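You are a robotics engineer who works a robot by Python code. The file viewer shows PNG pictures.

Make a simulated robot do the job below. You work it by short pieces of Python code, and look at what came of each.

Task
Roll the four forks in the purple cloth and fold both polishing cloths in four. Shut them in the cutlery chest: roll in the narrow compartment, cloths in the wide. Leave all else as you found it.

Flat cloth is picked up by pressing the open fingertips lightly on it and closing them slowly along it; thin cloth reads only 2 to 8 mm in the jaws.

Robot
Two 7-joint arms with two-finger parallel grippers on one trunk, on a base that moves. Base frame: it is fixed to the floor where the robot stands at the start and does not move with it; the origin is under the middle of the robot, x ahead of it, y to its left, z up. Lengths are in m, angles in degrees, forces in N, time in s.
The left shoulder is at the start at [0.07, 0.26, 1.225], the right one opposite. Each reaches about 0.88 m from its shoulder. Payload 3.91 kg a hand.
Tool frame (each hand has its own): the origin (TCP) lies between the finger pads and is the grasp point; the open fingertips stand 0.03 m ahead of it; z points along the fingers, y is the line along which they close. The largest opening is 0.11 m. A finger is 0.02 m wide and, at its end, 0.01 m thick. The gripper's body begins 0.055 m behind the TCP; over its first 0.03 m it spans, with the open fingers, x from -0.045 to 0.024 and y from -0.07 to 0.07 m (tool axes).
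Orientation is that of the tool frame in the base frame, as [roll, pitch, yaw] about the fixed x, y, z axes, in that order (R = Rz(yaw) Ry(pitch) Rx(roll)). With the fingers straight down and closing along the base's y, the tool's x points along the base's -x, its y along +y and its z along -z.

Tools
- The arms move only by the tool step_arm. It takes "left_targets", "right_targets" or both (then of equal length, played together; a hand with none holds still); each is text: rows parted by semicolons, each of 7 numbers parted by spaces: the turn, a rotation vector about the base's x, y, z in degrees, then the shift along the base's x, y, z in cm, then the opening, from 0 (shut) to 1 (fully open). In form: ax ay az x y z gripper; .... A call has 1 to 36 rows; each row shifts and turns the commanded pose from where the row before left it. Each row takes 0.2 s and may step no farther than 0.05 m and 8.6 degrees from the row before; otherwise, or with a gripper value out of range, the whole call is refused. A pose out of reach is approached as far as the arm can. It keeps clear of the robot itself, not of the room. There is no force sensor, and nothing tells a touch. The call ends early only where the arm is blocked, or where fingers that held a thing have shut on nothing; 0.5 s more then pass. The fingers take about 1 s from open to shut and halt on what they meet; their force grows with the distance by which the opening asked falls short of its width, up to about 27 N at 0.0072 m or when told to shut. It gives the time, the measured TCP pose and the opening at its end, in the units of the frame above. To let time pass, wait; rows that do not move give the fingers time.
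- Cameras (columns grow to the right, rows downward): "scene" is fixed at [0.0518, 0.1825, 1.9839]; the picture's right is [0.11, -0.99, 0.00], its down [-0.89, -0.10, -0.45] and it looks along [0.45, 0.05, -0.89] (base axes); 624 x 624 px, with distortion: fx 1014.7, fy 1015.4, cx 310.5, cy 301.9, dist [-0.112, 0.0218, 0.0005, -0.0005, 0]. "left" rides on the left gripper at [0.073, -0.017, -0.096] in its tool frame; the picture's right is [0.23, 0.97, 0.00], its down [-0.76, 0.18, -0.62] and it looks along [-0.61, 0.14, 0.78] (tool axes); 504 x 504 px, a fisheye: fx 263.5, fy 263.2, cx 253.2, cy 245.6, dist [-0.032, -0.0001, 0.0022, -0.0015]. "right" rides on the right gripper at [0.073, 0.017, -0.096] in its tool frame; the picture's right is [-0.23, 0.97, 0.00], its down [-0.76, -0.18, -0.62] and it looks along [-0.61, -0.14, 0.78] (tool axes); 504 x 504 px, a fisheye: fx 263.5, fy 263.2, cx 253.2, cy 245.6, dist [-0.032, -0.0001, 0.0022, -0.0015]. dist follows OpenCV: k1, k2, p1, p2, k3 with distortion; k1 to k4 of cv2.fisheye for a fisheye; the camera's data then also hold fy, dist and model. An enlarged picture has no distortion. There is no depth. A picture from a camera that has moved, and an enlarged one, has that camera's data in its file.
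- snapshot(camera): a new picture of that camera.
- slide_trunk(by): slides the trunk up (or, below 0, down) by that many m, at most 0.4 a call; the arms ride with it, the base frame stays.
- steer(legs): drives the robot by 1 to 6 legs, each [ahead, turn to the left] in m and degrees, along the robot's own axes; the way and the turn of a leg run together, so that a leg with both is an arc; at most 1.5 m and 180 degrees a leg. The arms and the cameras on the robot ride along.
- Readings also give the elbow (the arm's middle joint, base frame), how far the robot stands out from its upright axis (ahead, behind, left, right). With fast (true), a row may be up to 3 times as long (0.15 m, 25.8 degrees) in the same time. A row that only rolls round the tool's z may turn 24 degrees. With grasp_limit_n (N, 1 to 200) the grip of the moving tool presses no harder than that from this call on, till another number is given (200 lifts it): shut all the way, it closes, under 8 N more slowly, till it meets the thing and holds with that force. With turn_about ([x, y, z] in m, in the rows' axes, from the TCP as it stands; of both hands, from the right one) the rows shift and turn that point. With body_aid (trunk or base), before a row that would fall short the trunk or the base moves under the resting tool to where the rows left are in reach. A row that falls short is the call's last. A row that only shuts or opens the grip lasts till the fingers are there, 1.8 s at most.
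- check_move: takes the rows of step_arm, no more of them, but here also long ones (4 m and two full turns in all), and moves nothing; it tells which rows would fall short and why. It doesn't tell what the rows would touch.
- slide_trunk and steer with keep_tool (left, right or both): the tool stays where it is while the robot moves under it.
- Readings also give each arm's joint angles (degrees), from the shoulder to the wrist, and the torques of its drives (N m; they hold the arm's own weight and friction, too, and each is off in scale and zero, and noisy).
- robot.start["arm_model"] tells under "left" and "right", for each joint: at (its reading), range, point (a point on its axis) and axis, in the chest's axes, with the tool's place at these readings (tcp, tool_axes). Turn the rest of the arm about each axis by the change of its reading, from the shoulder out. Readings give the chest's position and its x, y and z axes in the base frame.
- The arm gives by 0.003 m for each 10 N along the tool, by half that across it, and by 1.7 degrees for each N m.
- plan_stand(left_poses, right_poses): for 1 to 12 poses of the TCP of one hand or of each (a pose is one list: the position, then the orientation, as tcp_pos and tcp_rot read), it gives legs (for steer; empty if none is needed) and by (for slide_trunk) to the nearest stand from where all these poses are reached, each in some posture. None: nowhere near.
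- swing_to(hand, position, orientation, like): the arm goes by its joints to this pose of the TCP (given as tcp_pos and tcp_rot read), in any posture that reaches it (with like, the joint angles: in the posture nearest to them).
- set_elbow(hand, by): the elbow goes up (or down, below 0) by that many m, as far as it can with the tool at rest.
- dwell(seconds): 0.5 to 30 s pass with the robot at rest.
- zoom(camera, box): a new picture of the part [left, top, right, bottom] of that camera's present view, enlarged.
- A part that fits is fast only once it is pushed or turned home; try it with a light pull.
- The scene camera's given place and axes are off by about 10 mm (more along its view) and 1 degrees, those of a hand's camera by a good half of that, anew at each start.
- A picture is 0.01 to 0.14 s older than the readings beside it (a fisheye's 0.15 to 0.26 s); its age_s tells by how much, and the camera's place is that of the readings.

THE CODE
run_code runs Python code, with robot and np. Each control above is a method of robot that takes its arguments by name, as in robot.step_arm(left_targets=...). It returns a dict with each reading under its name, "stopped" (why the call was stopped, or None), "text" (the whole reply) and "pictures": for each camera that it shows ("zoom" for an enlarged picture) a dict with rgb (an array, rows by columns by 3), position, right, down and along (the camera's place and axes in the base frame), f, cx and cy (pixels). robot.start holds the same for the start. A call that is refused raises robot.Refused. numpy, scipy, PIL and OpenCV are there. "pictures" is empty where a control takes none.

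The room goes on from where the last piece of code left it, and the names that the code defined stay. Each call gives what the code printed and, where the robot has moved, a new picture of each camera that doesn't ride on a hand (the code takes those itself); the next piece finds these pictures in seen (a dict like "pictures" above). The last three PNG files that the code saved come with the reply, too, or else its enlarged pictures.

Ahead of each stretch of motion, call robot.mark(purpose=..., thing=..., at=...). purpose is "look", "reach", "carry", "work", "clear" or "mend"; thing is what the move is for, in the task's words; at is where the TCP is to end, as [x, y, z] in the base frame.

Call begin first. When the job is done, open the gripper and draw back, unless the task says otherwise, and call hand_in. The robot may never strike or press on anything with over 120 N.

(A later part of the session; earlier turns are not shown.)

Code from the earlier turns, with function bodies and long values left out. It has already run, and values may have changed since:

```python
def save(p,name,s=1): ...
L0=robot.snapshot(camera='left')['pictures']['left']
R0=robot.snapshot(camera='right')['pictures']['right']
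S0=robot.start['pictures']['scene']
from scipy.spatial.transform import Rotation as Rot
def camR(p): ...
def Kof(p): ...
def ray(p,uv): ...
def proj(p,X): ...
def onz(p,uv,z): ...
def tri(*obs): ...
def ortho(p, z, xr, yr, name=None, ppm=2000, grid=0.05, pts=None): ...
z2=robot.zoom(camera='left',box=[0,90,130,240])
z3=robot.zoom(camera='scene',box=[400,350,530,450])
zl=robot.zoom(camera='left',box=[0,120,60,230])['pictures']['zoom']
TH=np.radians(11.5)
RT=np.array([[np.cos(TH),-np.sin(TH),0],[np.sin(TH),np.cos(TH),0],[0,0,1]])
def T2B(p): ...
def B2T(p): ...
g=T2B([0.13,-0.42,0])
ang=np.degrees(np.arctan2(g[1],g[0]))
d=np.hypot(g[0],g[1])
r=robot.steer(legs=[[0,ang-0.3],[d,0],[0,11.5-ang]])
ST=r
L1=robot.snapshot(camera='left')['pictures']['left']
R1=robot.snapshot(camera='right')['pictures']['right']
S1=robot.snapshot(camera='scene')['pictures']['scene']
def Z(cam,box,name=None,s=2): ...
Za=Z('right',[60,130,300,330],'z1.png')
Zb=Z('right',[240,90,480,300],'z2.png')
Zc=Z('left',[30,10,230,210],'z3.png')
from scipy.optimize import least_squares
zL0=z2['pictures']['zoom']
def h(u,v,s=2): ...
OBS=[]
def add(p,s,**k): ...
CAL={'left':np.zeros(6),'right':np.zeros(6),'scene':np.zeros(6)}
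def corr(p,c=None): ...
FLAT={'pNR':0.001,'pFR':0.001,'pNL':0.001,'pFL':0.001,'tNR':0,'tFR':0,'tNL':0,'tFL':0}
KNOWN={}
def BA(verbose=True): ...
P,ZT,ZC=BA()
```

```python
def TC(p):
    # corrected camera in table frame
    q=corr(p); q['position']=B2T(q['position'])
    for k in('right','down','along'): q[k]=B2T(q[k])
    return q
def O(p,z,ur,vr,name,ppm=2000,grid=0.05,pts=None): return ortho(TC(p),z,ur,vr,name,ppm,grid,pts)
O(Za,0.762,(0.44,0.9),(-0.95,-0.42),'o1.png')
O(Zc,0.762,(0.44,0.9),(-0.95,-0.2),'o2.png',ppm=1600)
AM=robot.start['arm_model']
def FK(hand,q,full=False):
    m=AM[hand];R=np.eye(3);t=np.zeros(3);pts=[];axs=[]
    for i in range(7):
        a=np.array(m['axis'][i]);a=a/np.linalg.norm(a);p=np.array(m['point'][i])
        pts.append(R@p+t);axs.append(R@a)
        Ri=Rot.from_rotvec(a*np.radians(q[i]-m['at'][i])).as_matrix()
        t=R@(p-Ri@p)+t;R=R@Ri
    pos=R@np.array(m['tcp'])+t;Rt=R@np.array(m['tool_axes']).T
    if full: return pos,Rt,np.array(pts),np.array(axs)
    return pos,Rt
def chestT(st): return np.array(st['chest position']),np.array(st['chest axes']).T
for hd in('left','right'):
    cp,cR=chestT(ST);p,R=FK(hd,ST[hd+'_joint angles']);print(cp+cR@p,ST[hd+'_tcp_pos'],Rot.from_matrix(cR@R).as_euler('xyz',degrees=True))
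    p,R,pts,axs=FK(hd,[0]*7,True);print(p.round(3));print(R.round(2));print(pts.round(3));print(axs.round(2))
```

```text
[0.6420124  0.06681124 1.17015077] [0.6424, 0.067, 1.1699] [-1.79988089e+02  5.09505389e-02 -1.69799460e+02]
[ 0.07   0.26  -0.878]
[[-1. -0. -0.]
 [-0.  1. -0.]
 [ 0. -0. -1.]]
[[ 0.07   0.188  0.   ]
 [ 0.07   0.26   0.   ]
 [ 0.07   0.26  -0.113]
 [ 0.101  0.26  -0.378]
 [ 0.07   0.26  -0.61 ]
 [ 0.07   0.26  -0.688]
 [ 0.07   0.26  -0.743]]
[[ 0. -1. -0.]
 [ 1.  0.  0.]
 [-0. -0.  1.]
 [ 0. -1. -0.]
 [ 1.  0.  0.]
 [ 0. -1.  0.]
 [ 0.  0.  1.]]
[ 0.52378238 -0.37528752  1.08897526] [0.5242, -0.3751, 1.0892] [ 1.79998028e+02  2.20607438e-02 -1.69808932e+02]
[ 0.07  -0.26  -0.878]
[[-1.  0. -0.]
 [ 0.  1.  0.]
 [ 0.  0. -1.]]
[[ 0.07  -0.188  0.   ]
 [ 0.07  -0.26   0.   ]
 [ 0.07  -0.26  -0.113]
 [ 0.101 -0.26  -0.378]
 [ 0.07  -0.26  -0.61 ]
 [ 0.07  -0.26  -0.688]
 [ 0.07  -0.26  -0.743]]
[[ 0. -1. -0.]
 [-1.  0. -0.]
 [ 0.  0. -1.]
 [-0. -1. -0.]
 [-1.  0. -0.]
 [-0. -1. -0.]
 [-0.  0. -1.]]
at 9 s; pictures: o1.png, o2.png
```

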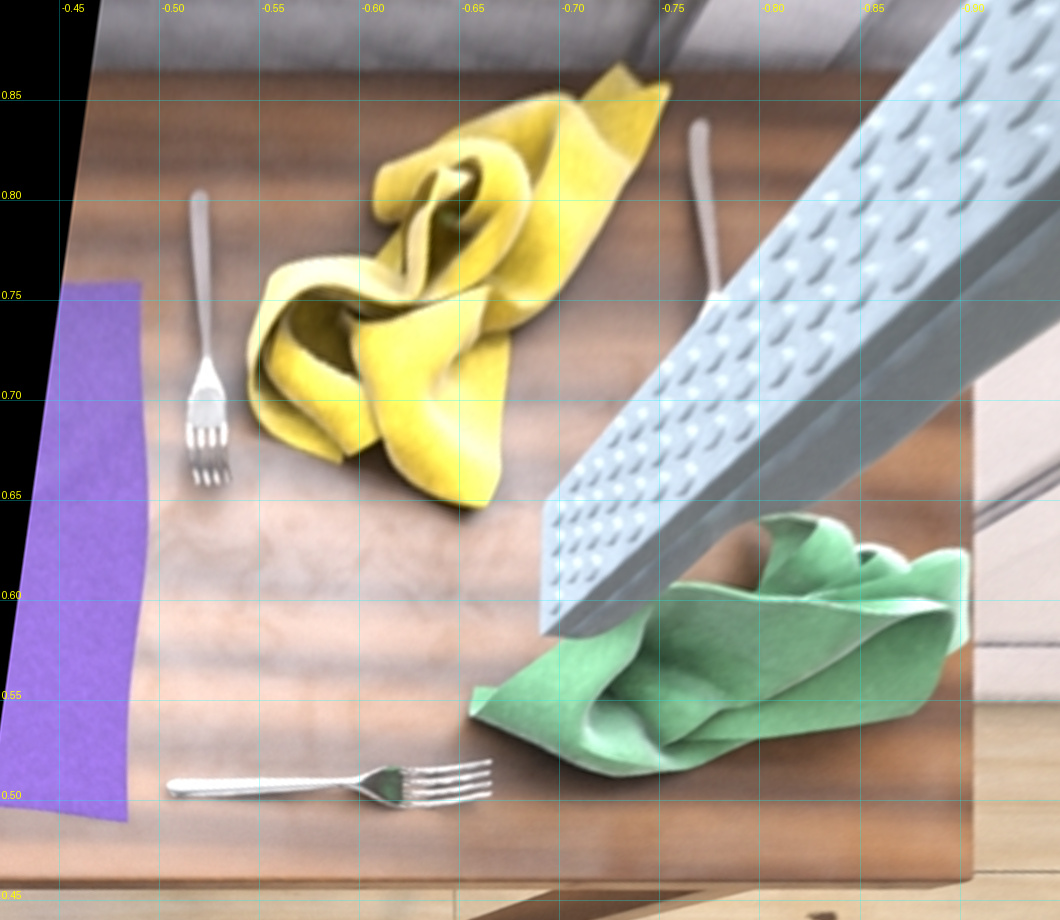

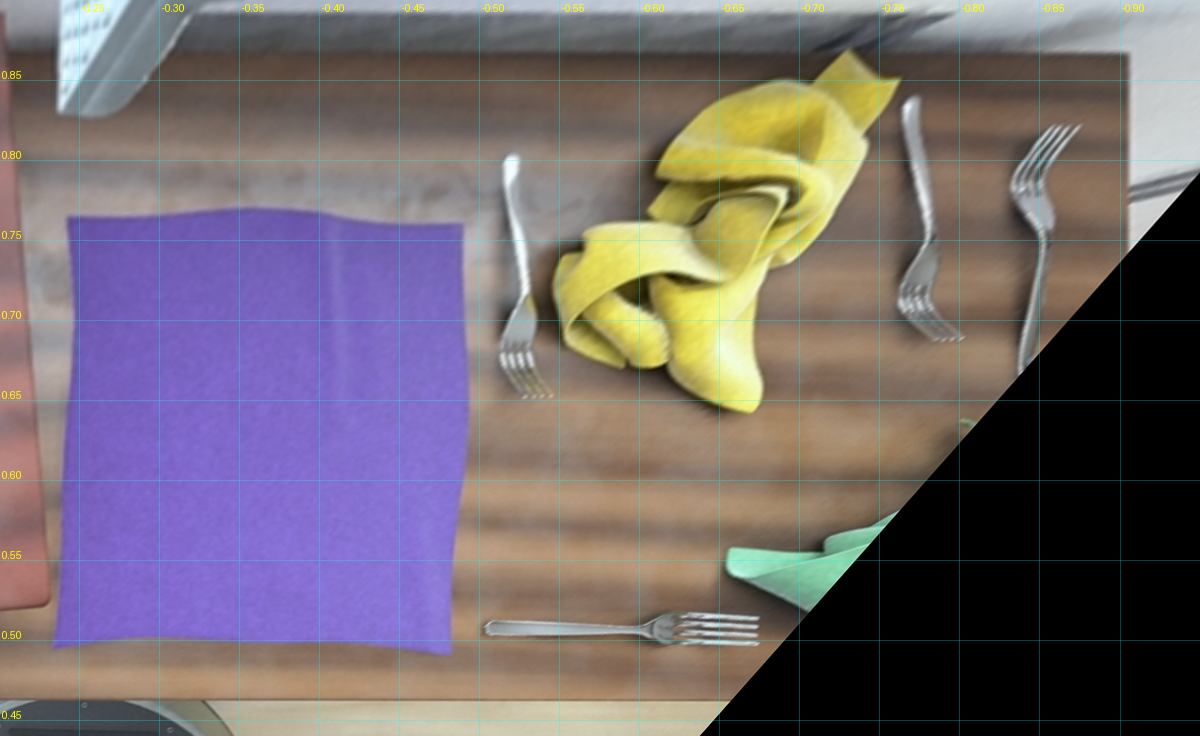

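```python
Zd=Z('left',[240,10,350,90],'z1.png')
Ze=Z('right',[400,100,520,300],'z2.png')
Zf=Z('scene',[260,340,420,480],'z3.png',1.5)
```

```text
Traceback (most recent call last):
  File "code8", line 3, in <module>
    Ze=Z('right',[400,100,520,300],'z2.png')
  File "code5", line 3, in Z
    p=robot.zoom(camera=cam,box=[int(b) for b in box])['pictures']['zoom']
      ~~~~~~~~~~^^^^^^^^^^^^^^^^^^^^^^^^^^^^^^^^^^^^^^
Refused: 520 is not a number from 0 to 504
at 9 s; pictures: z1.png
```

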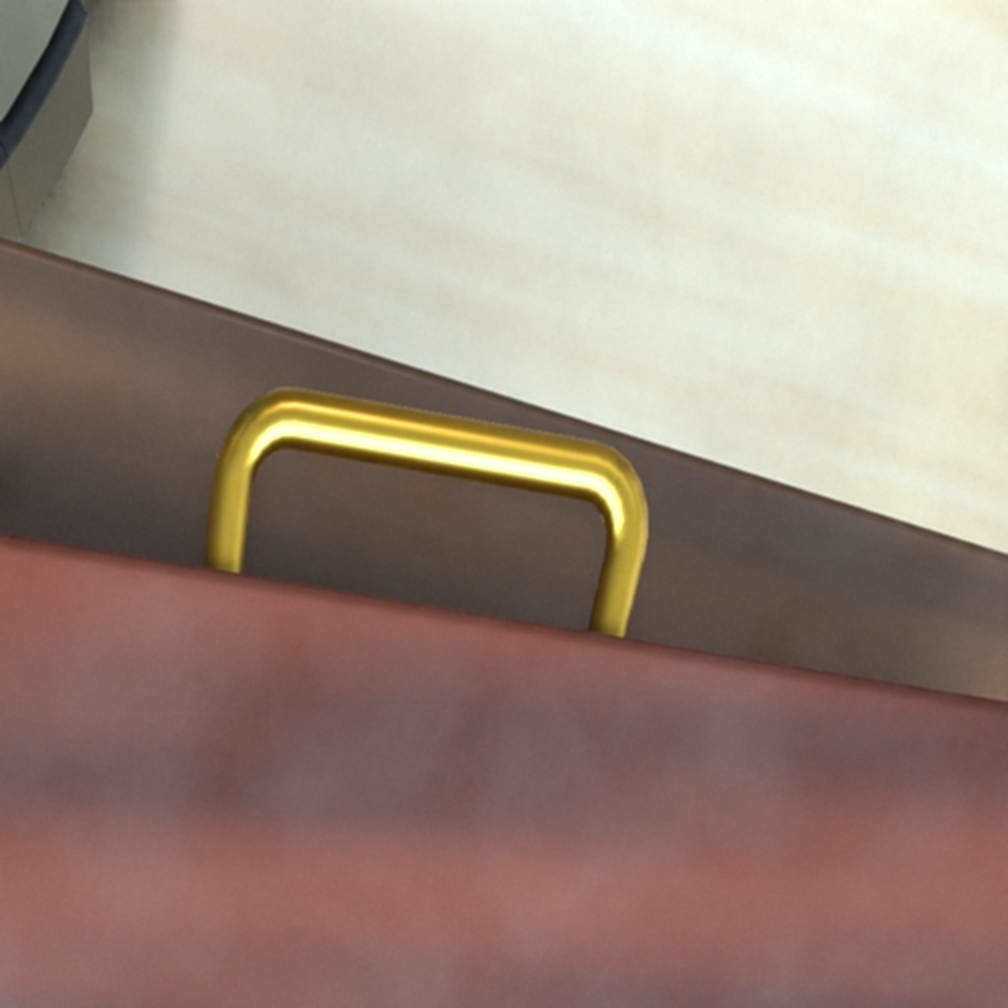

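```python
Zg=Z('left',[130,150,330,300],'z1.png')
Zh=Z('scene',[100,70,360,330],'z2.png',1.5)
Zi=Z('right',[470,100,560,170],'z3.png')
```

```text
Traceback (most recent call last):
  File "code9", line 4, in <module>
    Zi=Z('right',[470,100,560,170],'z3.png')
  File "code5", line 3, in Z
    p=robot.zoom(camera=cam,box=[int(b) for b in box])['pictures']['zoom']
      ~~~~~~~~~~^^^^^^^^^^^^^^^^^^^^^^^^^^^^^^^^^^^^^^
Refused: 560 is not a number from 0 to 504
at 9 s; pictures: z1.png, z2.png
```

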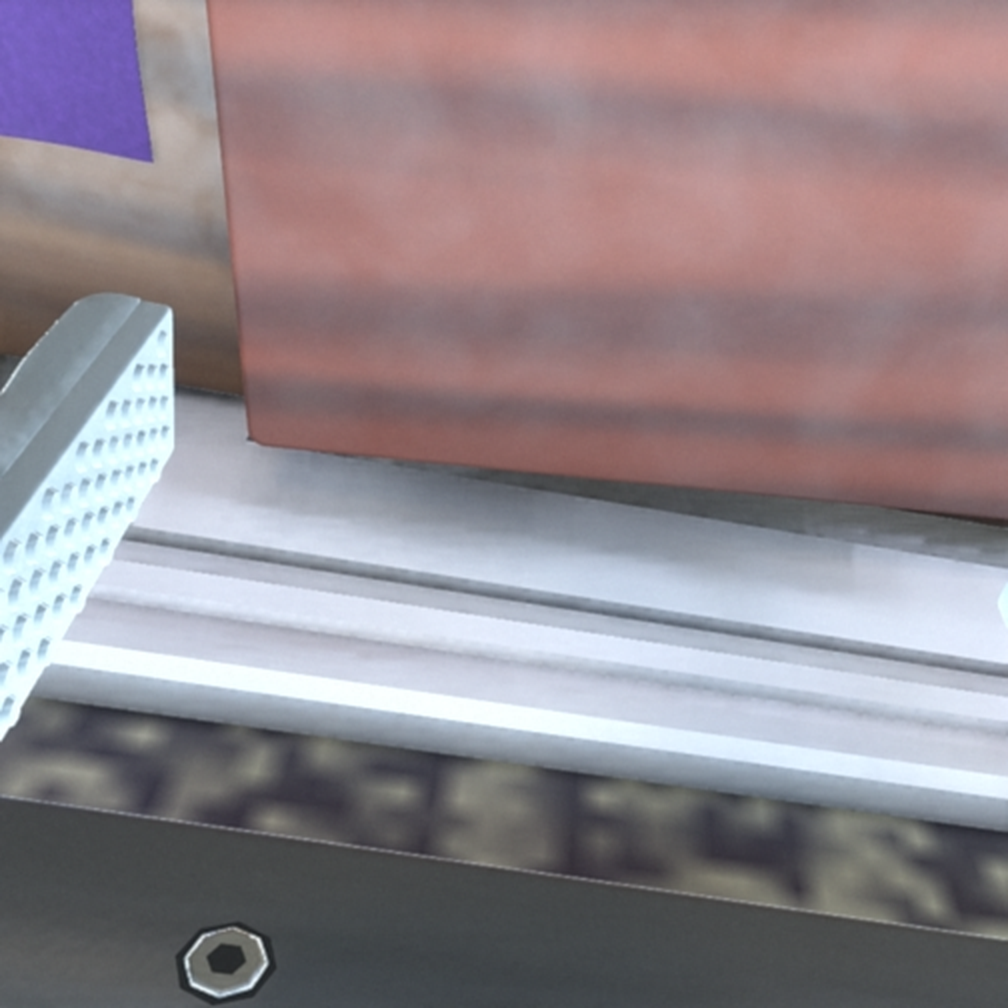

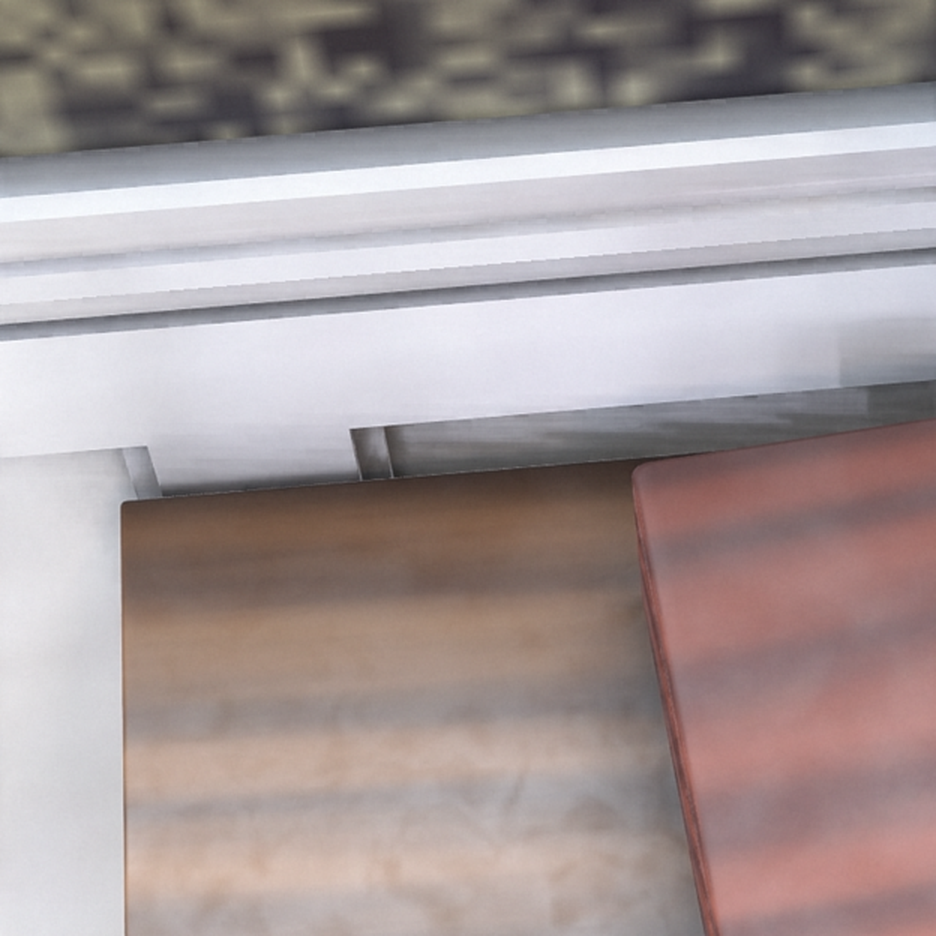

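```python
Ze=Z('right',[400,100,504,260],'z2.png')
Zf=Z('scene',[260,340,420,480],'z3.png',1.5)
def trT(*obs):
    X,r=tri(*[(TC(p),uv) for p,uv in obs]);return X,r
# wall: panel corner seen by scene and left camera at the start
print('panel corner',trT((Zh,h(350,429,1.5)),(L0,h(518,487))))
print('panel corner2',trT((Zh,h(147,446,1.5)),(L0,h(580,490))))
# rail top line: planes from two cameras
def line_uz(obs):
    A=[];b=[]
    for p,uv in obs:
        q=TC(p);d=ray(q,uv);n=np.array([d[2],-d[0]]);n/=np.linalg.norm(n);A.append(n);b.append(n@q['position'][[0,2]])
    return np.linalg.lstsq(np.array(A),np.array(b),rcond=None)[0]
print('rail top',line_uz([(Zh,h(468,119,1.5)),(Zg,h(504,760))]))
print('rail groove',line_uz([(Zh,h(468,293,1.5)),(Zg,h(504,590))]))
zs=z3['pictures']['zoom'];zs['cam']='scene'
print('handle corner L',trT((zs,(150,385)),(Zd,h(612,478))))
print('handle corner R',trT((zs,(466,330)),(Zd,h(264,425))))
print('handle mid',trT((zs,(315,373)),(Zd,h(440,442))))
```

```text
panel corner (array([0.8722, 0.288 , 0.79  ]), array([0.0012, 0.0012]))
panel corner2 (array([0.8617, 0.3611, 0.8065]), array([0.0033, 0.0033]))
rail top [0.88339075 0.9623639 ]
rail groove [0.84980146 0.9052081 ]
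handle corner L (array([0.4868, 0.0115, 0.8389]), array([0.0012, 0.0012]))
handle corner R (array([ 0.4939, -0.0678,  0.842 ]), array([0.001, 0.001]))
handle mid (array([ 0.4878, -0.029 ,  0.837 ]), array([0.0008, 0.0008]))
at 9 s; pictures: z2.png, z3.png
```

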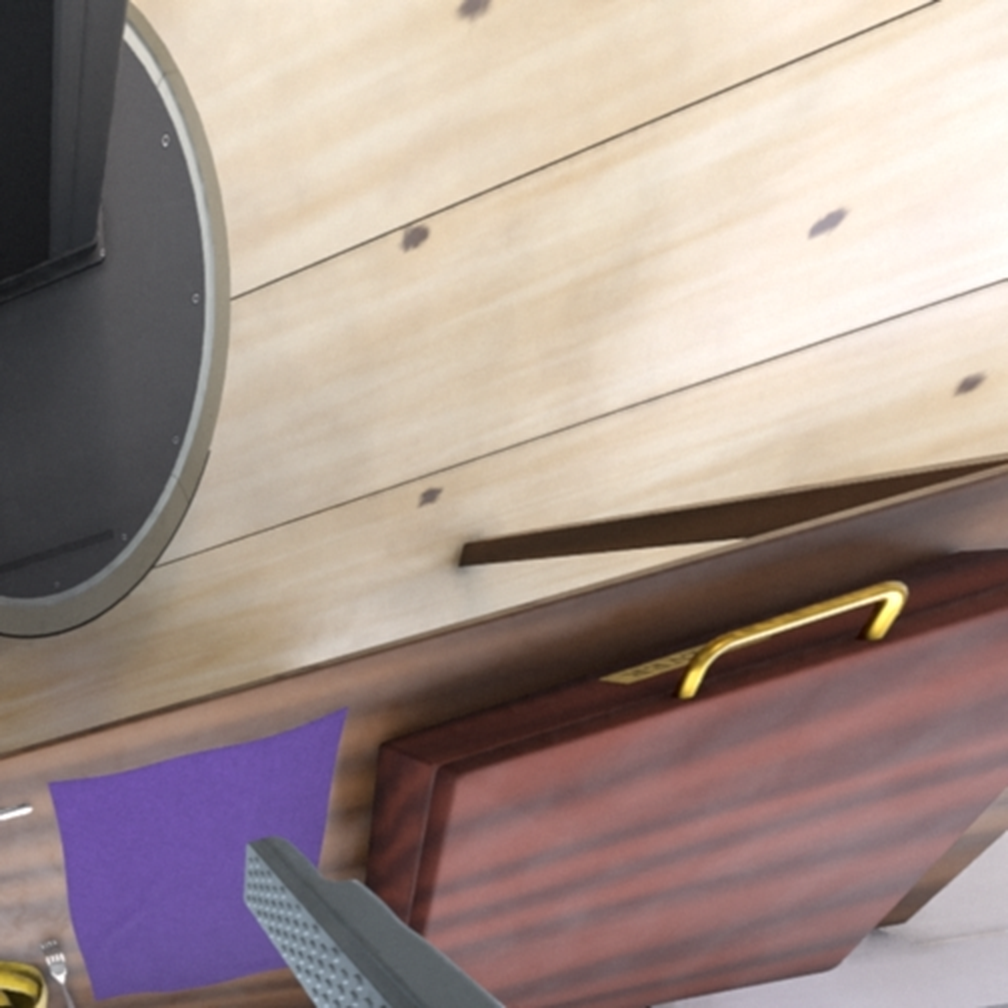

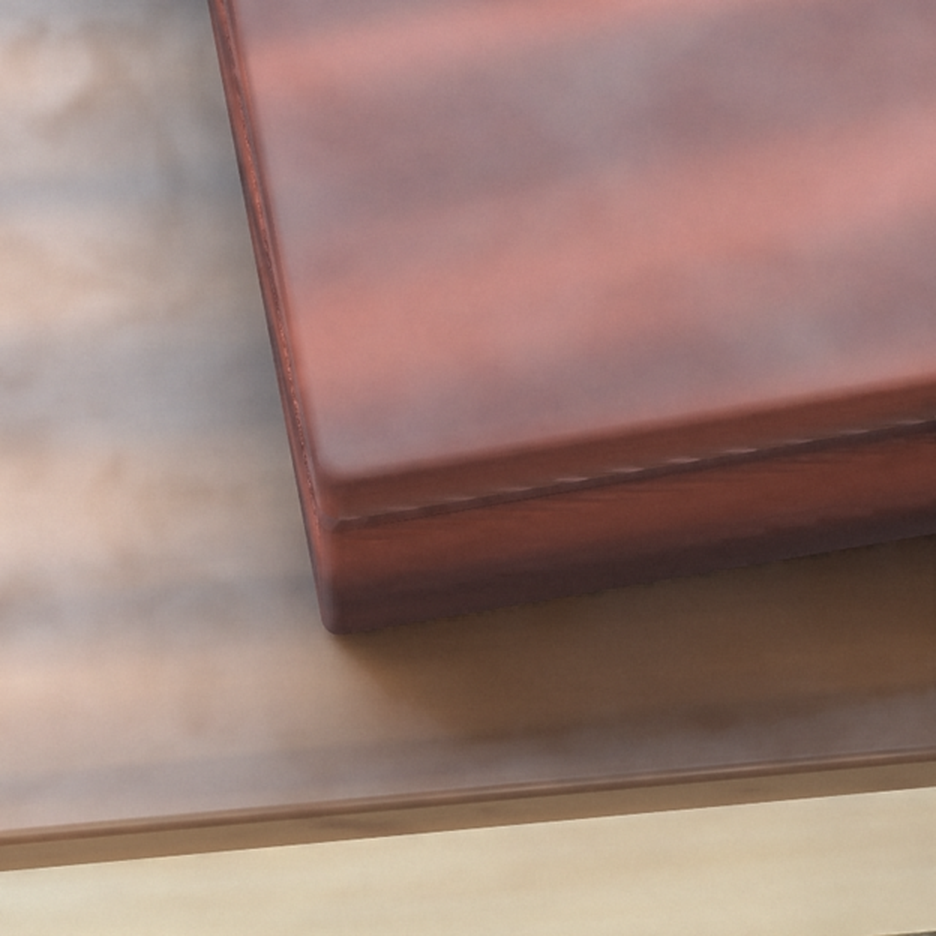

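```python
from scipy.spatial.transform import Slerp
from scipy.interpolate import PchipInterpolator
RD=np.array([[-1,0,0],[0,1,0],[0,0,-1.]])
def rot(ax,deg):
    ax={'u':[1,0,0],'v':[0,1,0],'z':[0,0,1]}[ax] if isinstance(ax,str) else ax
    ax=np.array(ax,float);return Rot.from_rotvec(ax/np.linalg.norm(ax)*np.radians(deg)).as_matrix()
def down(yaw): return rot('z',yaw)@RD
def meas(hd,st=None):
    st=st or ST
    return B2T(st[hd+'_tcp_pos']),RT.T@Rot.from_euler('xyz',st[hd+'_tcp_rot'],degrees=True).as_matrix()
CMD={hd:[*meas(hd),1.0] for hd in('left','right')}
def ang(Ra,Rb): return np.degrees(np.linalg.norm(Rot.from_matrix(Rb@Ra.T).as_rotvec()))
def path(hd,wps,vmax=0.035,wmax=7.0,start=None):
    """wps: (pos,R,g[,rows]) ; smooth through the waypoints; returns dense list"""
    p0,R0,g0=start or CMD[hd]
    Ps=[np.array(p0)];Rs=[R0];Gs=[g0];ts=[0]
    for i,w in enumerate(wps):
        p=Ps[-1] if w[0] is None else np.array(w[0],float);R=Rs[-1] if w[1] is None else w[1];g=Gs[-1] if w[2] is None else w[2]
        n=w[3] if len(w)>3 else max(1,int(np.ceil(max(np.linalg.norm(p-Ps[-1])/vmax,ang(Rs[-1],R)/wmax))))
        Ps.append(p);Rs.append(R);Gs.append(g);ts.append(ts[-1]+n)
    while True:
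        t=np.arange(1,ts[-1]+1)
        tt=np.r_[-1,ts,ts[-1]+1]
        P=PchipInterpolator(tt,np.array([Ps[0]]+Ps+[Ps[-1]]))(t)
        Rr=Slerp(ts,Rot.from_matrix(Rs))(t).as_matrix();G=np.interp(t,ts,Gs)
        d=np.linalg.norm(np.diff(np.r_[[Ps[0]],P],axis=0),axis=1)
        a=[ang(x,y) for x,y in zip([Rs[0]]+list(Rr[:-1]),Rr)]
        bad=[i for i in range(len(t)) if d[i]>0.049 or a[i]>8.5]
        if not bad: break
        k=np.searchsorted(ts,bad[0]+1);ts=[x+(j>=k) for j,x in enumerate(ts)]
    return [(P[i],Rr[i],float(G[i])) for i in range(len(t))]
def rows(hd,dense,start=None):
    p0,R0,g0=start or CMD[hd];out=[]
    for p,R,g in dense:
        rv=np.degrees(T2B(Rot.from_matrix(R@R0.T).as_rotvec()));d=T2B(np.array(p)-p0)*100
        out.append('%.3f %.3f %.3f %.4f %.4f %.4f %.4f'%(*rv,*d,min(1,max(0,g))));p0,R0=np.array(p),R
    return '; '.join(out)
def stretch(d,n,hd):
    # hold at end to equal length
    d=list(d)
    if not d: d=[tuple(CMD[hd])]
    return d+[d[-1]]*(n-len(d))
def show(st=None):
    st=st or ST
    for hd in('left','right'):
        p,R=meas(hd,st);print(hd,p.round(4),'err mm',((p-CMD[hd][0])*1000).round(1),'ang %.1f'%ang(R,CMD[hd][1]),'w',st[hd+'_width'],'q',st[hd+'_joint angles'])
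    print('t',st['clock'],'chest z',st['chest position'][2],'stopped',st['stopped'])
def chk(L=None,R=None):
    n=max(len(L or []),len(R or []));step=int(np.ceil(n/36));a={}
    for hd,d in(('left',L),('right',R)):
        if d:
            d=stretch(d,n,hd);d=d[::-1][::step][::-1];a[hd+'_targets']=rows(hd,d)
    print(robot.check_move(**a)['text'])
def run(L=None,R=None,quiet=False,**kw):
    global ST
    n=max(len(L or []),len(R or []));D={}
    if L: D['left']=stretch(L,n,'left')
    if R: D['right']=stretch(R,n,'right')
    k=int(np.ceil(n/36));m=int(np.ceil(n/k))
    for i in range(0,n,m):
        a={hd+'_targets':rows(hd,D[hd][i:i+m]) for hd in D}
        ST=robot.step_arm(**a,**kw)
        for hd in D: CMD[hd]=list(D[hd][i:i+m][-1])
        if ST['stopped']:
            print(ST['text'])
            for hd in D: CMD[hd]=[*meas(hd),CMD[hd][2]]
            show();raise RuntimeError('stopped')
    if not quiet: show()
    return ST
def mark(purpose,thing,p): robot.mark(purpose=purpose,thing=thing,at=[round(float(x),3) for x in T2B(p)])
def snap(cam,name=None,s=2):
    p=robot.snapshot(camera=cam)['pictures'][cam];p['cam']=cam
    if name: save(p,name,s)
    return p
def IK(hd,p,R,q0,dz=0,center=0.0,it=60):
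    cp,cR=chestT(ST);cp=cp+[0,0,dz]
    pc=cR.T@(T2B(p)-cp);Rc=cR.T@RT@R
    lim=np.array(AM[hd]['range']);q=np.array(q0,float);mid=lim.mean(1);hw=(lim[:,1]-lim[:,0])/2
    for k in range(it):
        pp,RR,pts,axs=FK(hd,q,True)
        e=np.r_[pc-pp,0.3*Rot.from_matrix(Rc@RR.T).as_rotvec()]
        J=np.r_[np.cross(axs,pp-pts).T,0.3*axs.T]
        Jp=J.T@np.linalg.inv(J@J.T+1e-4*np.eye(6))
        x=(q-mid)/hw
        dq=Jp@e+(np.eye(7)-Jp@J)@(-x**7*center)*(k<it-8)
        dq*=min(1,0.3/max(np.abs(dq).max(),1e-9))
        q=np.clip(q+np.degrees(dq),lim[:,0],lim[:,1])
        if np.linalg.norm(e)<1e-4 and (center==0): break
    return q,np.linalg.norm(e),B2T(cp+(cR@pts.T).T)
def sim(hd,dense,every=3,dz=0):
    q=ST[hd+'_joint angles']
    for i,(p,R,g) in enumerate(dense):
        q,e,pts=IK(hd,p,R,q,dz,0.3,20)
        if i%every==0 or i==len(dense)-1 or e>0.003: print(i,np.round(p,3),q.round(0),'%.3f'%e,'elb',pts[3].round(2))
CY=4.8
ec=rot('z',CY)@[1,0,0];ev=rot('z',CY)@[0,1,0]
HB=np.array([0.4875,-0.028,0.837]);HG=np.array([0.8225,0.0,0.825])
def lidpose(a,pitch,depth=0.013):
    bar=HG+rot(ev,a)@(HB-HG)
    R=rot(ev,-(90-pitch))@down(-90+CY)
    return bar-R[:,2]*(0.03-depth),R
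p,R=lidpose(0,40);print(p,R.round(2))
d1=path('left',[(p-R[:,2]*0.07,R,0.4),(p,R,0.35,4)])
d2=[(*lidpose(a,40+a*0.22),0.1) for a in np.linspace(0,92,18)]
sim('left',d1+d2)
chk(L=d1+d2)
```

```text
[ 0.47452292 -0.02908972  0.84792739] [[-0.08  0.64  0.76]
 [ 1.    0.05  0.06]
 [-0.    0.77 -0.64]]
0 [ 0.64  -0.062  1.167] [-36. 143.  40. 103. -70.  33. 138.] 0.000 elb [0.41 0.04 1.47]
3 [ 0.599 -0.058  1.126] [-33. 138.  39. 124. -67.  13. 137.] 0.000 elb [0.39 0.07 1.46]
6 [ 0.532 -0.05   1.055] [-35. 138.  28. 144. -61. -18. 138.] 0.037 elb [0.4  0.07 1.45]
7 [ 0.508 -0.048  1.029] [-39. 140.  21. 144. -59. -33. 139.] 0.095 elb [0.41 0.06 1.44]
8 [ 0.486 -0.045  1.002] [-46. 145.  14. 144. -58. -52. 141.] 0.142 elb [0.45 0.04 1.42]
9 [ 0.465 -0.042  0.976] [-50. 145.  -3. 144. -28. -72. 110.] 0.146 elb [0.46 0.04 1.4 ]
10 [ 0.447 -0.04   0.951] [-51. 117.  -1. 144. -21. -79.  70.] 0.139 elb [0.34 0.18 1.29]
11 [ 0.433 -0.037  0.928] [-66. 129.   9. 144. -47. -96. 104.] 0.174 elb [0.44 0.12 1.3 ]
12 [ 0.424 -0.035  0.909] [ -66.  134.    5.  144.  -48. -111.  108.] 0.238 elb [0.46 0.1  1.31]
13 [ 0.421 -0.034  0.893] [ -66.  133.    5.  144.  -53. -115.  108.] 0.255 elb [0.46 0.1  1.3 ]
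14 [ 0.429 -0.032  0.878] [ -66.  135.    6.  144.  -53. -115.  110.] 0.262 elb [0.47 0.09 1.31]
15 [ 0.448 -0.031  0.864] [ -66.  138.    6.  144.  -53. -115.  113.] 0.267 elb [0.48 0.08 1.31]
16 [ 0.466 -0.03   0.852] [ -66.  141.    6.  144.  -54. -115.  116.] 0.270 elb [0.49 0.06 1.32]
17 [ 0.475 -0.029  0.848] [ -66.  142.    7.  144.  -54. -115.  117.] 0.272 elb [0.49 0.06 1.32]
18 [ 0.475 -0.029  0.848] [ -66.  142.    7.  144.  -54. -115.  117.] 0.272 elb [0.49 0.06 1.32]
19 [ 0.477 -0.029  0.88 ] [ -66.  143.    7.  144.  -58. -109.  120.] 0.221 elb [0.49 0.05 1.32]
20 [ 0.483 -0.028  0.911] [ -66.  143.    7.  144.  -65. -102.  124.] 0.173 elb [0.5  0.05 1.32]
21 [ 0.492 -0.028  0.942] [-66. 144.   8. 144. -72. -96. 132.] 0.139 elb [0.5  0.04 1.32]
22 [ 0.504 -0.027  0.972] [-66. 147.   7. 144. -84. -92. 146.] 0.124 elb [0.51 0.03 1.33]
23 [ 0.518 -0.025  1.001] [-66. 147.  -1. 144. -84. -95. 164.] 0.145 elb [0.51 0.03 1.33]
24 [ 0.535 -0.024  1.028] [-66. 147.  -7. 144. -84. -97. 172.] 0.176 elb [0.51 0.03 1.33]
25 [ 0.554 -0.022  1.054] [-66. 147. -11. 144. -84. -96. 172.] 0.199 elb [0.51 0.04 1.33]
26 [ 0.576 -0.021  1.077] [-66. 147. -15. 144. -84. -96. 172.] 0.229 elb [0.5  0.04 1.33]
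27 [ 0.6   -0.019  1.099] [-66. 147. -19. 144. -84. -95. 172.] 0.262 elb [0.5  0.04 1.33]
28 [ 0.625 -0.016  1.118] [-66. 147. -22. 144. -84. -95. 172.] 0.296 elb [0.5  0.04 1.33]
29 [ 0.653 -0.014  1.134] [-66. 147. -24. 144. -84. -94. 172.] 0.330 elb [0.5  0.04 1.33]
30 [ 0.682 -0.012  1.148] [-66. 147. -25. 144. -84. -93. 172.] 0.362 elb [0.5  0.04 1.33]
31 [ 0.712 -0.009  1.16 ] [-66. 147. -24. 144. -84. -91. 172.] 0.391 elb [0.5  0.04 1.33]
32 [ 0.742 -0.007  1.168] [-66. 147. -21. 144. -84. -88. 172.] 0.411 elb [0.5  0.04 1.33]
33 [ 0.774 -0.004  1.173] [-66. 147.   6. 144. -84. -77. 172.] 0.379 elb [0.51 0.03 1.33]
35 [8.380e-01 1.000e-03 1.175e+00] [-52. 144.  45.  70. -56.  17.  42.] 0.000 elb [0.47 0.03 1.4 ]
left hand would fall short: row 7, 8, 9, 10, 11, 12, 13, 14, 28, 29, 30, 31, 32, 33, 34, 35, 36 (row 7: joint 4 at its end (1 is at the shoulder); short by 0.02 m and 4.0 degrees; another posture of the arm reaches the last pose; with body_aid the robot looks for a place from which the rows are in reach)
at 9 s; pictures: scene
```

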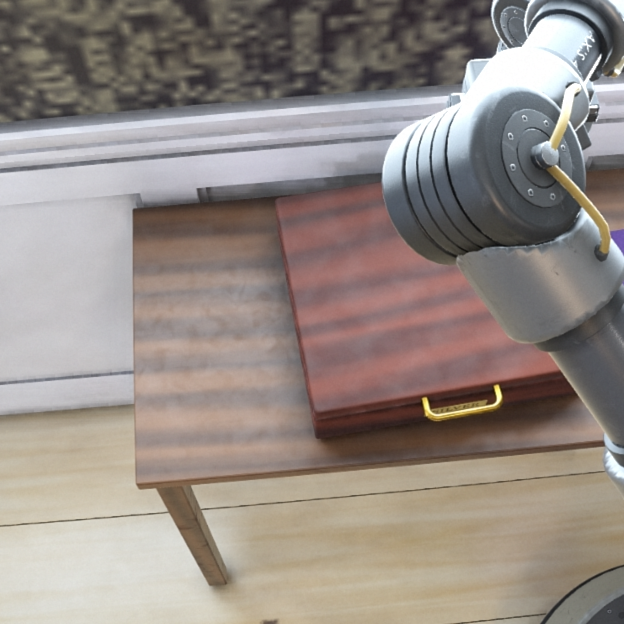

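```python
def allIK(hd,p,R,dz=0,du=0,dv=0,step=4):
    cp,cR=chestT(ST);cp=cp+T2B([du,dv,dz])
    pc=cR.T@(T2B(p)-cp);Rc=cR.T@RT@R
    sg=1 if hd=='left' else -1
    S=np.array([0.0698,0.26*sg,0]);W=pc-0.19*Rc[:,2]
    Rg=Rc@RD.T  # rotation of last link from zero pose
    a7=np.array([0,0,1.*sg]);a6=np.array([0,-1.,0]);a5=np.array([1.*sg,0,0])
    q7=np.arange(-172,172.1,step);q6=np.arange(-115,115.1,1.0)
    R7=Rot.from_rotvec(-np.radians(q7)[:,None]*a7).as_matrix();R6=Rot.from_rotvec(-np.radians(q6)[:,None]*a6).as_matrix()
    R5=np.einsum('ij,ajk,bkl->abil',Rg,R7,R6)
    P5=W+R5[...,2]*0.0776;X=R5[...,0];D=S-P5
    dx=(D*X).sum(-1);Dp=D-dx[...,None]*X;dn=np.linalg.norm(Dp,axis=-1)
    lim=np.array(AM[hd]['range']);out=[]
    for s in(1,-1):
        Zf=s*Dp/dn[...,None]
        f=np.hypot(dx-0.0315,s*dn-0.232)-np.hypot(0.378,0.0315)
        idx=np.argwhere(f[:,:-1]*f[:,1:]<0)
        for i,j in idx:
            if abs(f[i,j+1])<abs(f[i,j]): j+=1
            z=Zf[i,j];x=X[i,j];R4=np.stack([x,np.cross(z,x),z],1)
            M=R4.T@R5[i,j];q5=np.degrees(np.arctan2(M[2,1],M[1,1]))*sg
            if abs(q5)>84: continue
            e=np.array([dx[i,j]-0.0315,s*dn[i,j]-0.232])
            q4=np.degrees(np.arctan2(e[0],e[1])-np.arctan2(-0.0315,0.378))
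            if not 2<=q4<=144: continue
            R3=R4@Rot.from_rotvec(-np.radians(q4)*a6).as_matrix()
            A,B,C=Rot.from_matrix(R3).as_euler('YXZ',degrees=True)
            for a,b,c in((A,B,C),(A+180,180-B,C+180)):
                q=np.array([-a,b*sg,c*sg,q4,q5,q6[j],q7[i]]);q[:3]=(q[:3]+180)%360-180
                if np.all(q>=lim[:,0]) and np.all(q<=lim[:,1]):
                    E=P5[i,j]+z*0.232+x*0.0315
                    out.append(np.r_[q,min((q-lim[:,0]).min(),(lim[:,1]-q).min()),B2T(cp+cR@E)])
    return np.array(out).reshape(-1,11)
np.set_printoptions(linewidth=200,suppress=True)
def listIK(hd,p,R,n=8,**k):
    A=allIK(hd,p,R,**k)
    if len(A)==0: print('  none');return
    for a in A[np.unique(np.linspace(0,len(A)-1,n).astype(int))]: print('  ',a[:7].round(0),'m %.0f'%a[7],a[8:].round(2))
listIK('left',*meas('left'));listIK('right',*meas('right'))
for pit in(40,60,75):
    print('pitch',pit);listIK('left',*lidpose(0,pit))
print('mid');listIK('left',*lidpose(45,50))
print('end');listIK('left',*lidpose(92,60))
```

```text
[ 135.  -15.  121.  101.   65.   39. -172.] m 0 [ 0.48 -0.25  1.48]
   [ 128.  -17.  110.   98.   78.   35. -168.] m 4 [ 0.49 -0.26  1.45]
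   [ 143.   37. -139.   99.  -72.   37.  140.] m 8 [0.42 0.04 1.46]
   [-37. 143.  41.  99. -72.  37. 140.] m 4 [0.42 0.04 1.46]
  none
pitch 40
   [-12.  72. -59. 139.  56. -49. -52.] m 5 [0.19 0.18 1.08]
   [168. 108. 121. 139.  56. -49. -52.] m 2 [0.19 0.18 1.08]
   [-36.  61. -21. 138.  32. -50. -48.] m 6 [0.12 0.16 1.05]
   [-41.  47.  -1. 138.   7. -51. -44.] m 6 [0.06 0.11 1.01]
   [-39.  34.  14. 138. -17. -50. -40.] m 6 [0.03 0.05 0.97]
   [-34.  23.  26. 138. -38. -50. -36.] m 6 [ 0.04 -0.01  0.92]
   [-23.   8.  43. 139. -69. -48. -32.] m 5 [ 0.08 -0.09  0.87]
   [  60.  -22.  123.  138.   15. -111.  140.] m 1 [ 0.5  -0.29  1.03]
pitch 60
   [  67.  -20.  135.  140.  -55. -104. -164.] m 3 [ 0.52 -0.28  1.06]
   [   6.  -20.   49.  139.   13. -107. -148.] m 3 [ 0.26 -0.28  0.86]
   [  -4.   -9.   31.  139.   30. -106. -144.] m 5 [ 0.2  -0.21  0.85]
   [ -10.    4.   17.  139.   46. -105. -140.] m 5 [ 0.16 -0.13  0.85]
   [ -14.   24.   -4.  140.   72. -102. -136.] m 4 [ 0.15 -0.01  0.88]
   [ 93.  25. 146. 140.  81. -52.  12.] m 1 [ 0.54 -0.    1.22]
   [  82.   79. -128.  139.  -29.  -56.   36.] m 5 [0.3  0.2  1.19]
   [ -3.  68. -17. 140. -71. -53.  44.] m 4 [0.23 0.18 1.07]
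pitch 75
   [104.   9. 142. 135.  47. -36.  56.] m 5 [ 0.57 -0.1   1.29]
mid
   [138.   2. 128. 142.  54. -26.  52.] m 2 [ 0.47 -0.14  1.49]
   [149.  13. 144. 142.  30. -28.  56.] m 2 [ 0.41 -0.07  1.53]
   [-20. 143.  -9. 142. -14. -29.  64.] m 2 [0.34 0.06 1.5 ]
   [-19. 127.   8. 142. -40. -27.  68.] m 2 [0.31 0.13 1.43]
   [ 149.   67. -145.  143.  -63.  -25.   72.] m 1 [0.32 0.17 1.35]
   [-31. 113.  35. 143. -63. -25.  72.] m 1 [0.32 0.17 1.35]
end
   [109.  41. -89.  60. -82.  -7.  24.] m 2 [0.49 0.05 1.33]
   [ 119.   40. -112.   65.  -71.    6.   32.] m 13 [0.48 0.05 1.36]
   [-57. 141.  58.  67. -64.  11.  36.] m 6 [0.47 0.04 1.38]
   [ 130.   36. -139.   71.  -53.   18.   44.] m 8 [0.47 0.03 1.41]
   [-48. 147.  34.  72. -47.  21.  48.] m 0 [0.46 0.02 1.42]
   [128.  -0. 132.  73.  48.  20. 108.] m 15 [ 0.51 -0.16  1.44]
   [120.  -4. 113.  68.  65.  10. 120.] m 19 [ 0.54 -0.18  1.4 ]
   [109.  -6.  88.  60.  83.  -8. 132.] m 1 [ 0.56 -0.18  1.35]
at 9 s; pictures: none, as the robot has not moved
```

```python
def allIK(hd,p,R,dz=0,du=0,dv=0,step=1.5):
    cp,cR=chestT(ST);cp=cp+T2B([du,dv,dz])
    pc=cR.T@(T2B(p)-cp);Rc=cR.T@RT@R
    sg=1 if hd=='left' else -1
    S=np.array([0.0698,0.26*sg,0]);W=pc-0.19*Rc[:,2]
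    Rg=Rc@RD.T
    a7=np.array([0,0,1.*sg]);a6=np.array([0,-1.,0])
    q7=np.arange(-172,172.1,step);q6=np.arange(-115,115.1,step)
    R7=Rg@Rot.from_rotvec(-np.radians(q7)[:,None]*a7).as_matrix();R6=Rot.from_rotvec(-np.radians(q6)[:,None]*a6).as_matrix()
    R5=R7[:,None]@R6[None]
    P5=W+R5[...,2]*0.0776;X=R5[...,0];D=S-P5
    dx=(D*X).sum(-1);Dp=D-dx[...,None]*X;dn=np.linalg.norm(Dp,axis=-1)
    lim=np.array(AM[hd]['range']);out=[]
    for s in(1,-1):
        f=np.hypot(dx-0.0315,s*dn-0.232)-np.hypot(0.378,0.0315)
        m=np.zeros(f.shape,bool)
        c=f[:,:-1]*f[:,1:]<0;b=abs(f[:,:-1])<abs(f[:,1:]);m[:,:-1]|=c&b;m[:,1:]|=c&~b
        c=f[:-1]*f[1:]<0;b=abs(f[:-1])<abs(f[1:]);m[:-1]|=c&b;m[1:]|=c&~b
        I,J=np.nonzero(m)
        if len(I)==0: continue
        z=s*Dp[m]/dn[m][:,None];x=X[m];R4=np.stack([x,np.cross(z,x),z],2)
        M=R4.transpose(0,2,1)@R5[m];q5=np.degrees(np.arctan2(M[:,2,1],M[:,1,1]))*sg
        q4=np.degrees(np.arctan2(dx[m]-0.0315,s*dn[m]-0.232)-np.arctan2(-0.0315,0.378))
        R3=R4@Rot.from_rotvec(-np.radians(q4)[:,None]*a6).as_matrix()
        A,B,C=Rot.from_matrix(R3).as_euler('YXZ',degrees=True).T
        E=B2T(cp+(P5[m]+z*0.232+x*0.0315)@cR.T)
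        for a,b,c in((A,B,C),(A+180,180-B,C+180)):
            q=np.c_[-a,b*sg,c*sg,q4,q5,q6[J],q7[I]];q[:,:3]=(q[:,:3]+180)%360-180
            mg=np.minimum(q-lim[:,0],lim[:,1]-q).min(1)
            out.append(np.c_[q,mg,E][mg>=0])
    return np.concatenate(out) if out else np.zeros((0,11))
def listIK(hd,p,R,n=6,**k):
    A=allIK(hd,p,R,**k)
    if len(A)==0: print('  none');return
    ch=[np.argmax(A[:,7])]
    for _ in range(n-1):
        d=np.min([np.abs(A[:,:7]-A[c,:7]).max(1) for c in ch],0)
        if d.max()<25: break
        ch.append(np.argmax(d*(np.minimum(A[:,7],15)+3)))
    for a in A[ch]: print('  ',a[:7].round(0),'m %.0f'%a[7],a[8:].round(2))
listIK('left',*meas('left'));print();listIK('right',*meas('right'))
for pit in(65,80):
    for a in(0,45,92):
        print('pitch',pit,'lid',a);listIK('left',*lidpose(a,pit))
for pit0,pit1 in((80,65),(70,60),(90,65)):
    p,R=lidpose(0,pit0)
    d1=path('left',[(p-R[:,2]*0.07,R,0.25),(p,R,0.25,3)])
    d2=[(*lidpose(a,pit0+(pit1-pit0)*a/92),0.1) for a in np.linspace(0,92,15)]
    chk(L=d1+d2)
```

```text
[ 142.   38. -138.   99.  -73.   36.  140.] m 9 [0.42 0.04 1.46]
   [ 128.  -17.  110.   98.   78.   35. -168.] m 4 [ 0.49 -0.26  1.44]
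   [-40. 141.  47.  98. -78.  35. 138.] m 6 [0.42 0.05 1.45]

   [ 153.   -9. -130.  134.  -16.   22. -138.] m 10 [ 0.37 -0.61  1.55]
pitch 65 lid 0
   [  68.   78. -103.  138.  -51.  -49.   50.] m 6 [0.31 0.19 1.18]
   [ 93.  13. 137. 139.  77. -48.  30.] m 5 [ 0.57 -0.07  1.22]
   [ -11.   13.   10.  138.   47. -109. -130.] m 6 [ 0.16 -0.08  0.86]
   [  71.  -13.  143.  139.  -81. -106. -150.] m 3 [ 0.54 -0.24  1.08]
   [ 14.  71. -33. 139. -77. -48.  54.] m 5 [0.27 0.18 1.09]
   [   8.  -19.   50.  138.    1. -110. -138.] m 4 [ 0.27 -0.27  0.87]
pitch 65 lid 45
  none
pitch 65 lid 92
   [123.  -0. 123.  63.  60.  23. 119.] m 23 [ 0.53 -0.15  1.42]
   [ 125.   33. -130.   60.  -64.   22.   35.] m 17 [0.49 0.01 1.39]
   [-63. 144.  70.  56. -77.  10.  26.] m 3 [0.5  0.02 1.36]
   [ 117.   36. -110.   56.  -77.   10.   26.] m 7 [0.5  0.02 1.36]
   [117.  -2. 107.  56.  74.  12. 130.] m 10 [ 0.54 -0.16  1.39]
   [129.   3. 139.  68.  43.  30. 107.] m 8 [ 0.51 -0.13  1.44]
pitch 80 lid 0
  none
pitch 80 lid 45
   [-32. 129.  29. 122. -60.  14.  65.] m 18 [0.36 0.11 1.43]
   [137.  -9. 129. 122.  44.  16.  78.] m 14 [ 0.47 -0.21  1.49]
   [ 140.   57. -135.  121.  -72.   12.   64.] m 12 [0.37 0.13 1.38]
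   [121. -16. 105. 121.  71.  12.  82.] m 7 [ 0.52 -0.25  1.41]
   [-40. 123.  45. 121. -72.  12.  64.] m 12 [0.37 0.13 1.38]
   [-26. 137.  16. 122. -46.  16.  66.] m 10 [0.36 0.08 1.47]
pitch 80 lid 92
   [  97.   11.  -17.   10.   68. -108. -162.] m 8 [ 0.57 -0.11  1.3 ]
   [  97.   21.   16.   10.  -67. -108.  -40.] m 8 [ 0.55 -0.03  1.3 ]
every row is in reach
left hand would fall short: row 9, 10, 11, 12, 30, 31 (row 9: joint 2, 4 at its end (1 is at the shoulder); short by 0.006 m and 1.0 degrees; another posture of the arm reaches the last pose; with body_aid the robot looks for a place from which the rows are in reach)
every row is in reach
at 9 s; pictures: scene
```

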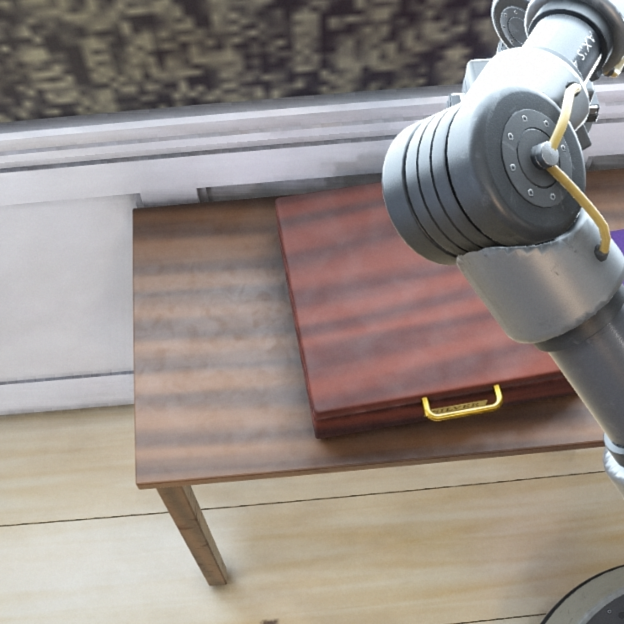

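```python
def allIK(hd,p,R,dz=0,du=0,dv=0,step=2):
    cp,cR=chestT(ST);cp=cp+T2B([du,dv,dz])
    pc=cR.T@(T2B(p)-cp);Rc=cR.T@RT@R
    sg=1 if hd=='left' else -1
    S=np.array([0.0698,0.26*sg,0]);W=pc-0.19*Rc[:,2];D=np.linalg.norm(W-S);n=(W-S)/D
    Rg=Rc@RD.T;tz=Rg[:,2]
    q5=np.arange(-84,84.1,step);r5=np.radians(q5)*sg
    f=np.c_[np.full(len(q5),-0.0315),0.0776*np.sin(r5),-0.232-0.0776*np.cos(r5)]
    e=np.array([0.0315,0,-0.378])
    c=(D*D-e@e-(f*f).sum(1))/2/np.hypot(e[0],e[2])/np.hypot(f[:,0],f[:,2])
    ok=abs(c)<=1
    if not ok.any(): return np.zeros((0,11))
    q5,r5,f,c=q5[ok],r5[ok],f[ok],c[ok]
    q4=np.arccos(c)+np.arctan2(e[0],-e[2])-np.arctan2(f[:,0],-f[:,2])
    R4=Rot.from_rotvec(q4[:,None]*[0,-1,0]);R5=R4*Rot.from_rotvec(r5[:,None]*[1,0,0])
    w=e+R4.apply(f);w/=np.linalg.norm(w,axis=1,keepdims=True)
    ax=np.cross(w,n);s=np.linalg.norm(ax,axis=1);Ra=Rot.from_rotvec(ax/s[:,None]*np.arctan2(s,w@n)[:,None])
    a=(Ra*R5).apply([0,1,0]);C=(a@n)*(n@tz);A=a@tz-C;B=np.cross(n,a)@tz
    k=-C/np.hypot(A,B);ok=abs(k)<=1;lim=np.array(AM[hd]['range']);out=[]
    for s in(1,-1):
        psi=np.arctan2(B,A)+s*np.arccos(np.clip(k,-1,1));R3=Rot.from_rotvec(psi[:,None]*n)*Ra
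        M=(R3*R5).inv()*Rot.from_matrix(Rg);b6,_,b7=M.as_euler('YXZ',degrees=True).T
        A_,B_,C_=R3.as_euler('YXZ',degrees=True).T;E=B2T(cp+(S+R3.apply(e))@cR.T)
        for a_,b_,c_ in((A_,B_,C_),(A_+180,180-B_,C_+180)):
            q=np.c_[-a_,b_*sg,c_*sg,np.degrees(q4),q5,-b6,b7*sg];q[:,:3]=(q[:,:3]+180)%360-180
            mg=np.minimum(q-lim[:,0],lim[:,1]-q).min(1)
            out.append(np.c_[q,mg,E][(mg>=0)&ok])
    return np.concatenate(out)
listIK('left',*meas('left'));print();listIK('right',*meas('right'));print();listIK('left',*lidpose(0,80))
p,R=lidpose(0,80,0.017)
pre=p-R[:,2]*0.07
d1=path('left',[(pre,R,0.2)])
mark('reach','cutlery chest handle',pre)
run(L=d1)
La=snap('left','L0.png')
```

```text
[ 142.   38. -137.   99.  -74.   36.  140.] m 10 [0.42 0.04 1.46]
   [ 127.  -18.  108.   98.   80.   34. -168.] m 4 [ 0.5  -0.26  1.44]
   [-40. 141.  47.  98. -78.  35. 139.] m 6 [0.42 0.05 1.45]

   [ 157.  -12. -136.  134.   -8.   22. -138.] m 10 [ 0.35 -0.59  1.55]
   [ 117.    4.  -87.  134.  -74.   22. -137.] m 10 [ 0.53 -0.69  1.4 ]
   [ 140.    0. -114.  134.  -40.   22. -137.] m 10 [ 0.44 -0.67  1.5 ]

   [101.   1. 135. 133.  52. -29.  63.] m 11 [ 0.58 -0.15  1.27]
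   [  99.   67. -133.  133.  -56.  -29.   63.] m 11 [0.38 0.17 1.23]
   [-62. 139.  -0. 133. -14. -29.  63.] m 4 [0.47 0.07 1.33]
   [ 66.  72. -89. 133. -74. -29.  63.] m 10 [0.35 0.18 1.17]
   [  83.   71. -111.  133.  -66.  -29.   63.] m 11 [0.36 0.18 1.2 ]
   [ 90.  -7. 120. 133.  72. -29.  63.] m 11 [ 0.58 -0.2   1.21]
left [ 0.4732 -0.0285  0.9181] err mm [ 0.1  0.7 -0.6] ang 0.1 w 0.022 q [-54.5, 117.8, 25.2, 140.9, -53.2, -22.8, 70.8]
right [ 0.4386 -0.4713  1.0892] err mm [-0.3  0.8  0. ] ang 0.0 w 0.11 q [116.6, 4.2, -86.8, 133.8, -74.4, 22.2, -136.6]
t 11.7 chest z 1.2258 stopped None
at 12 s; pictures: scene, L0.png
```

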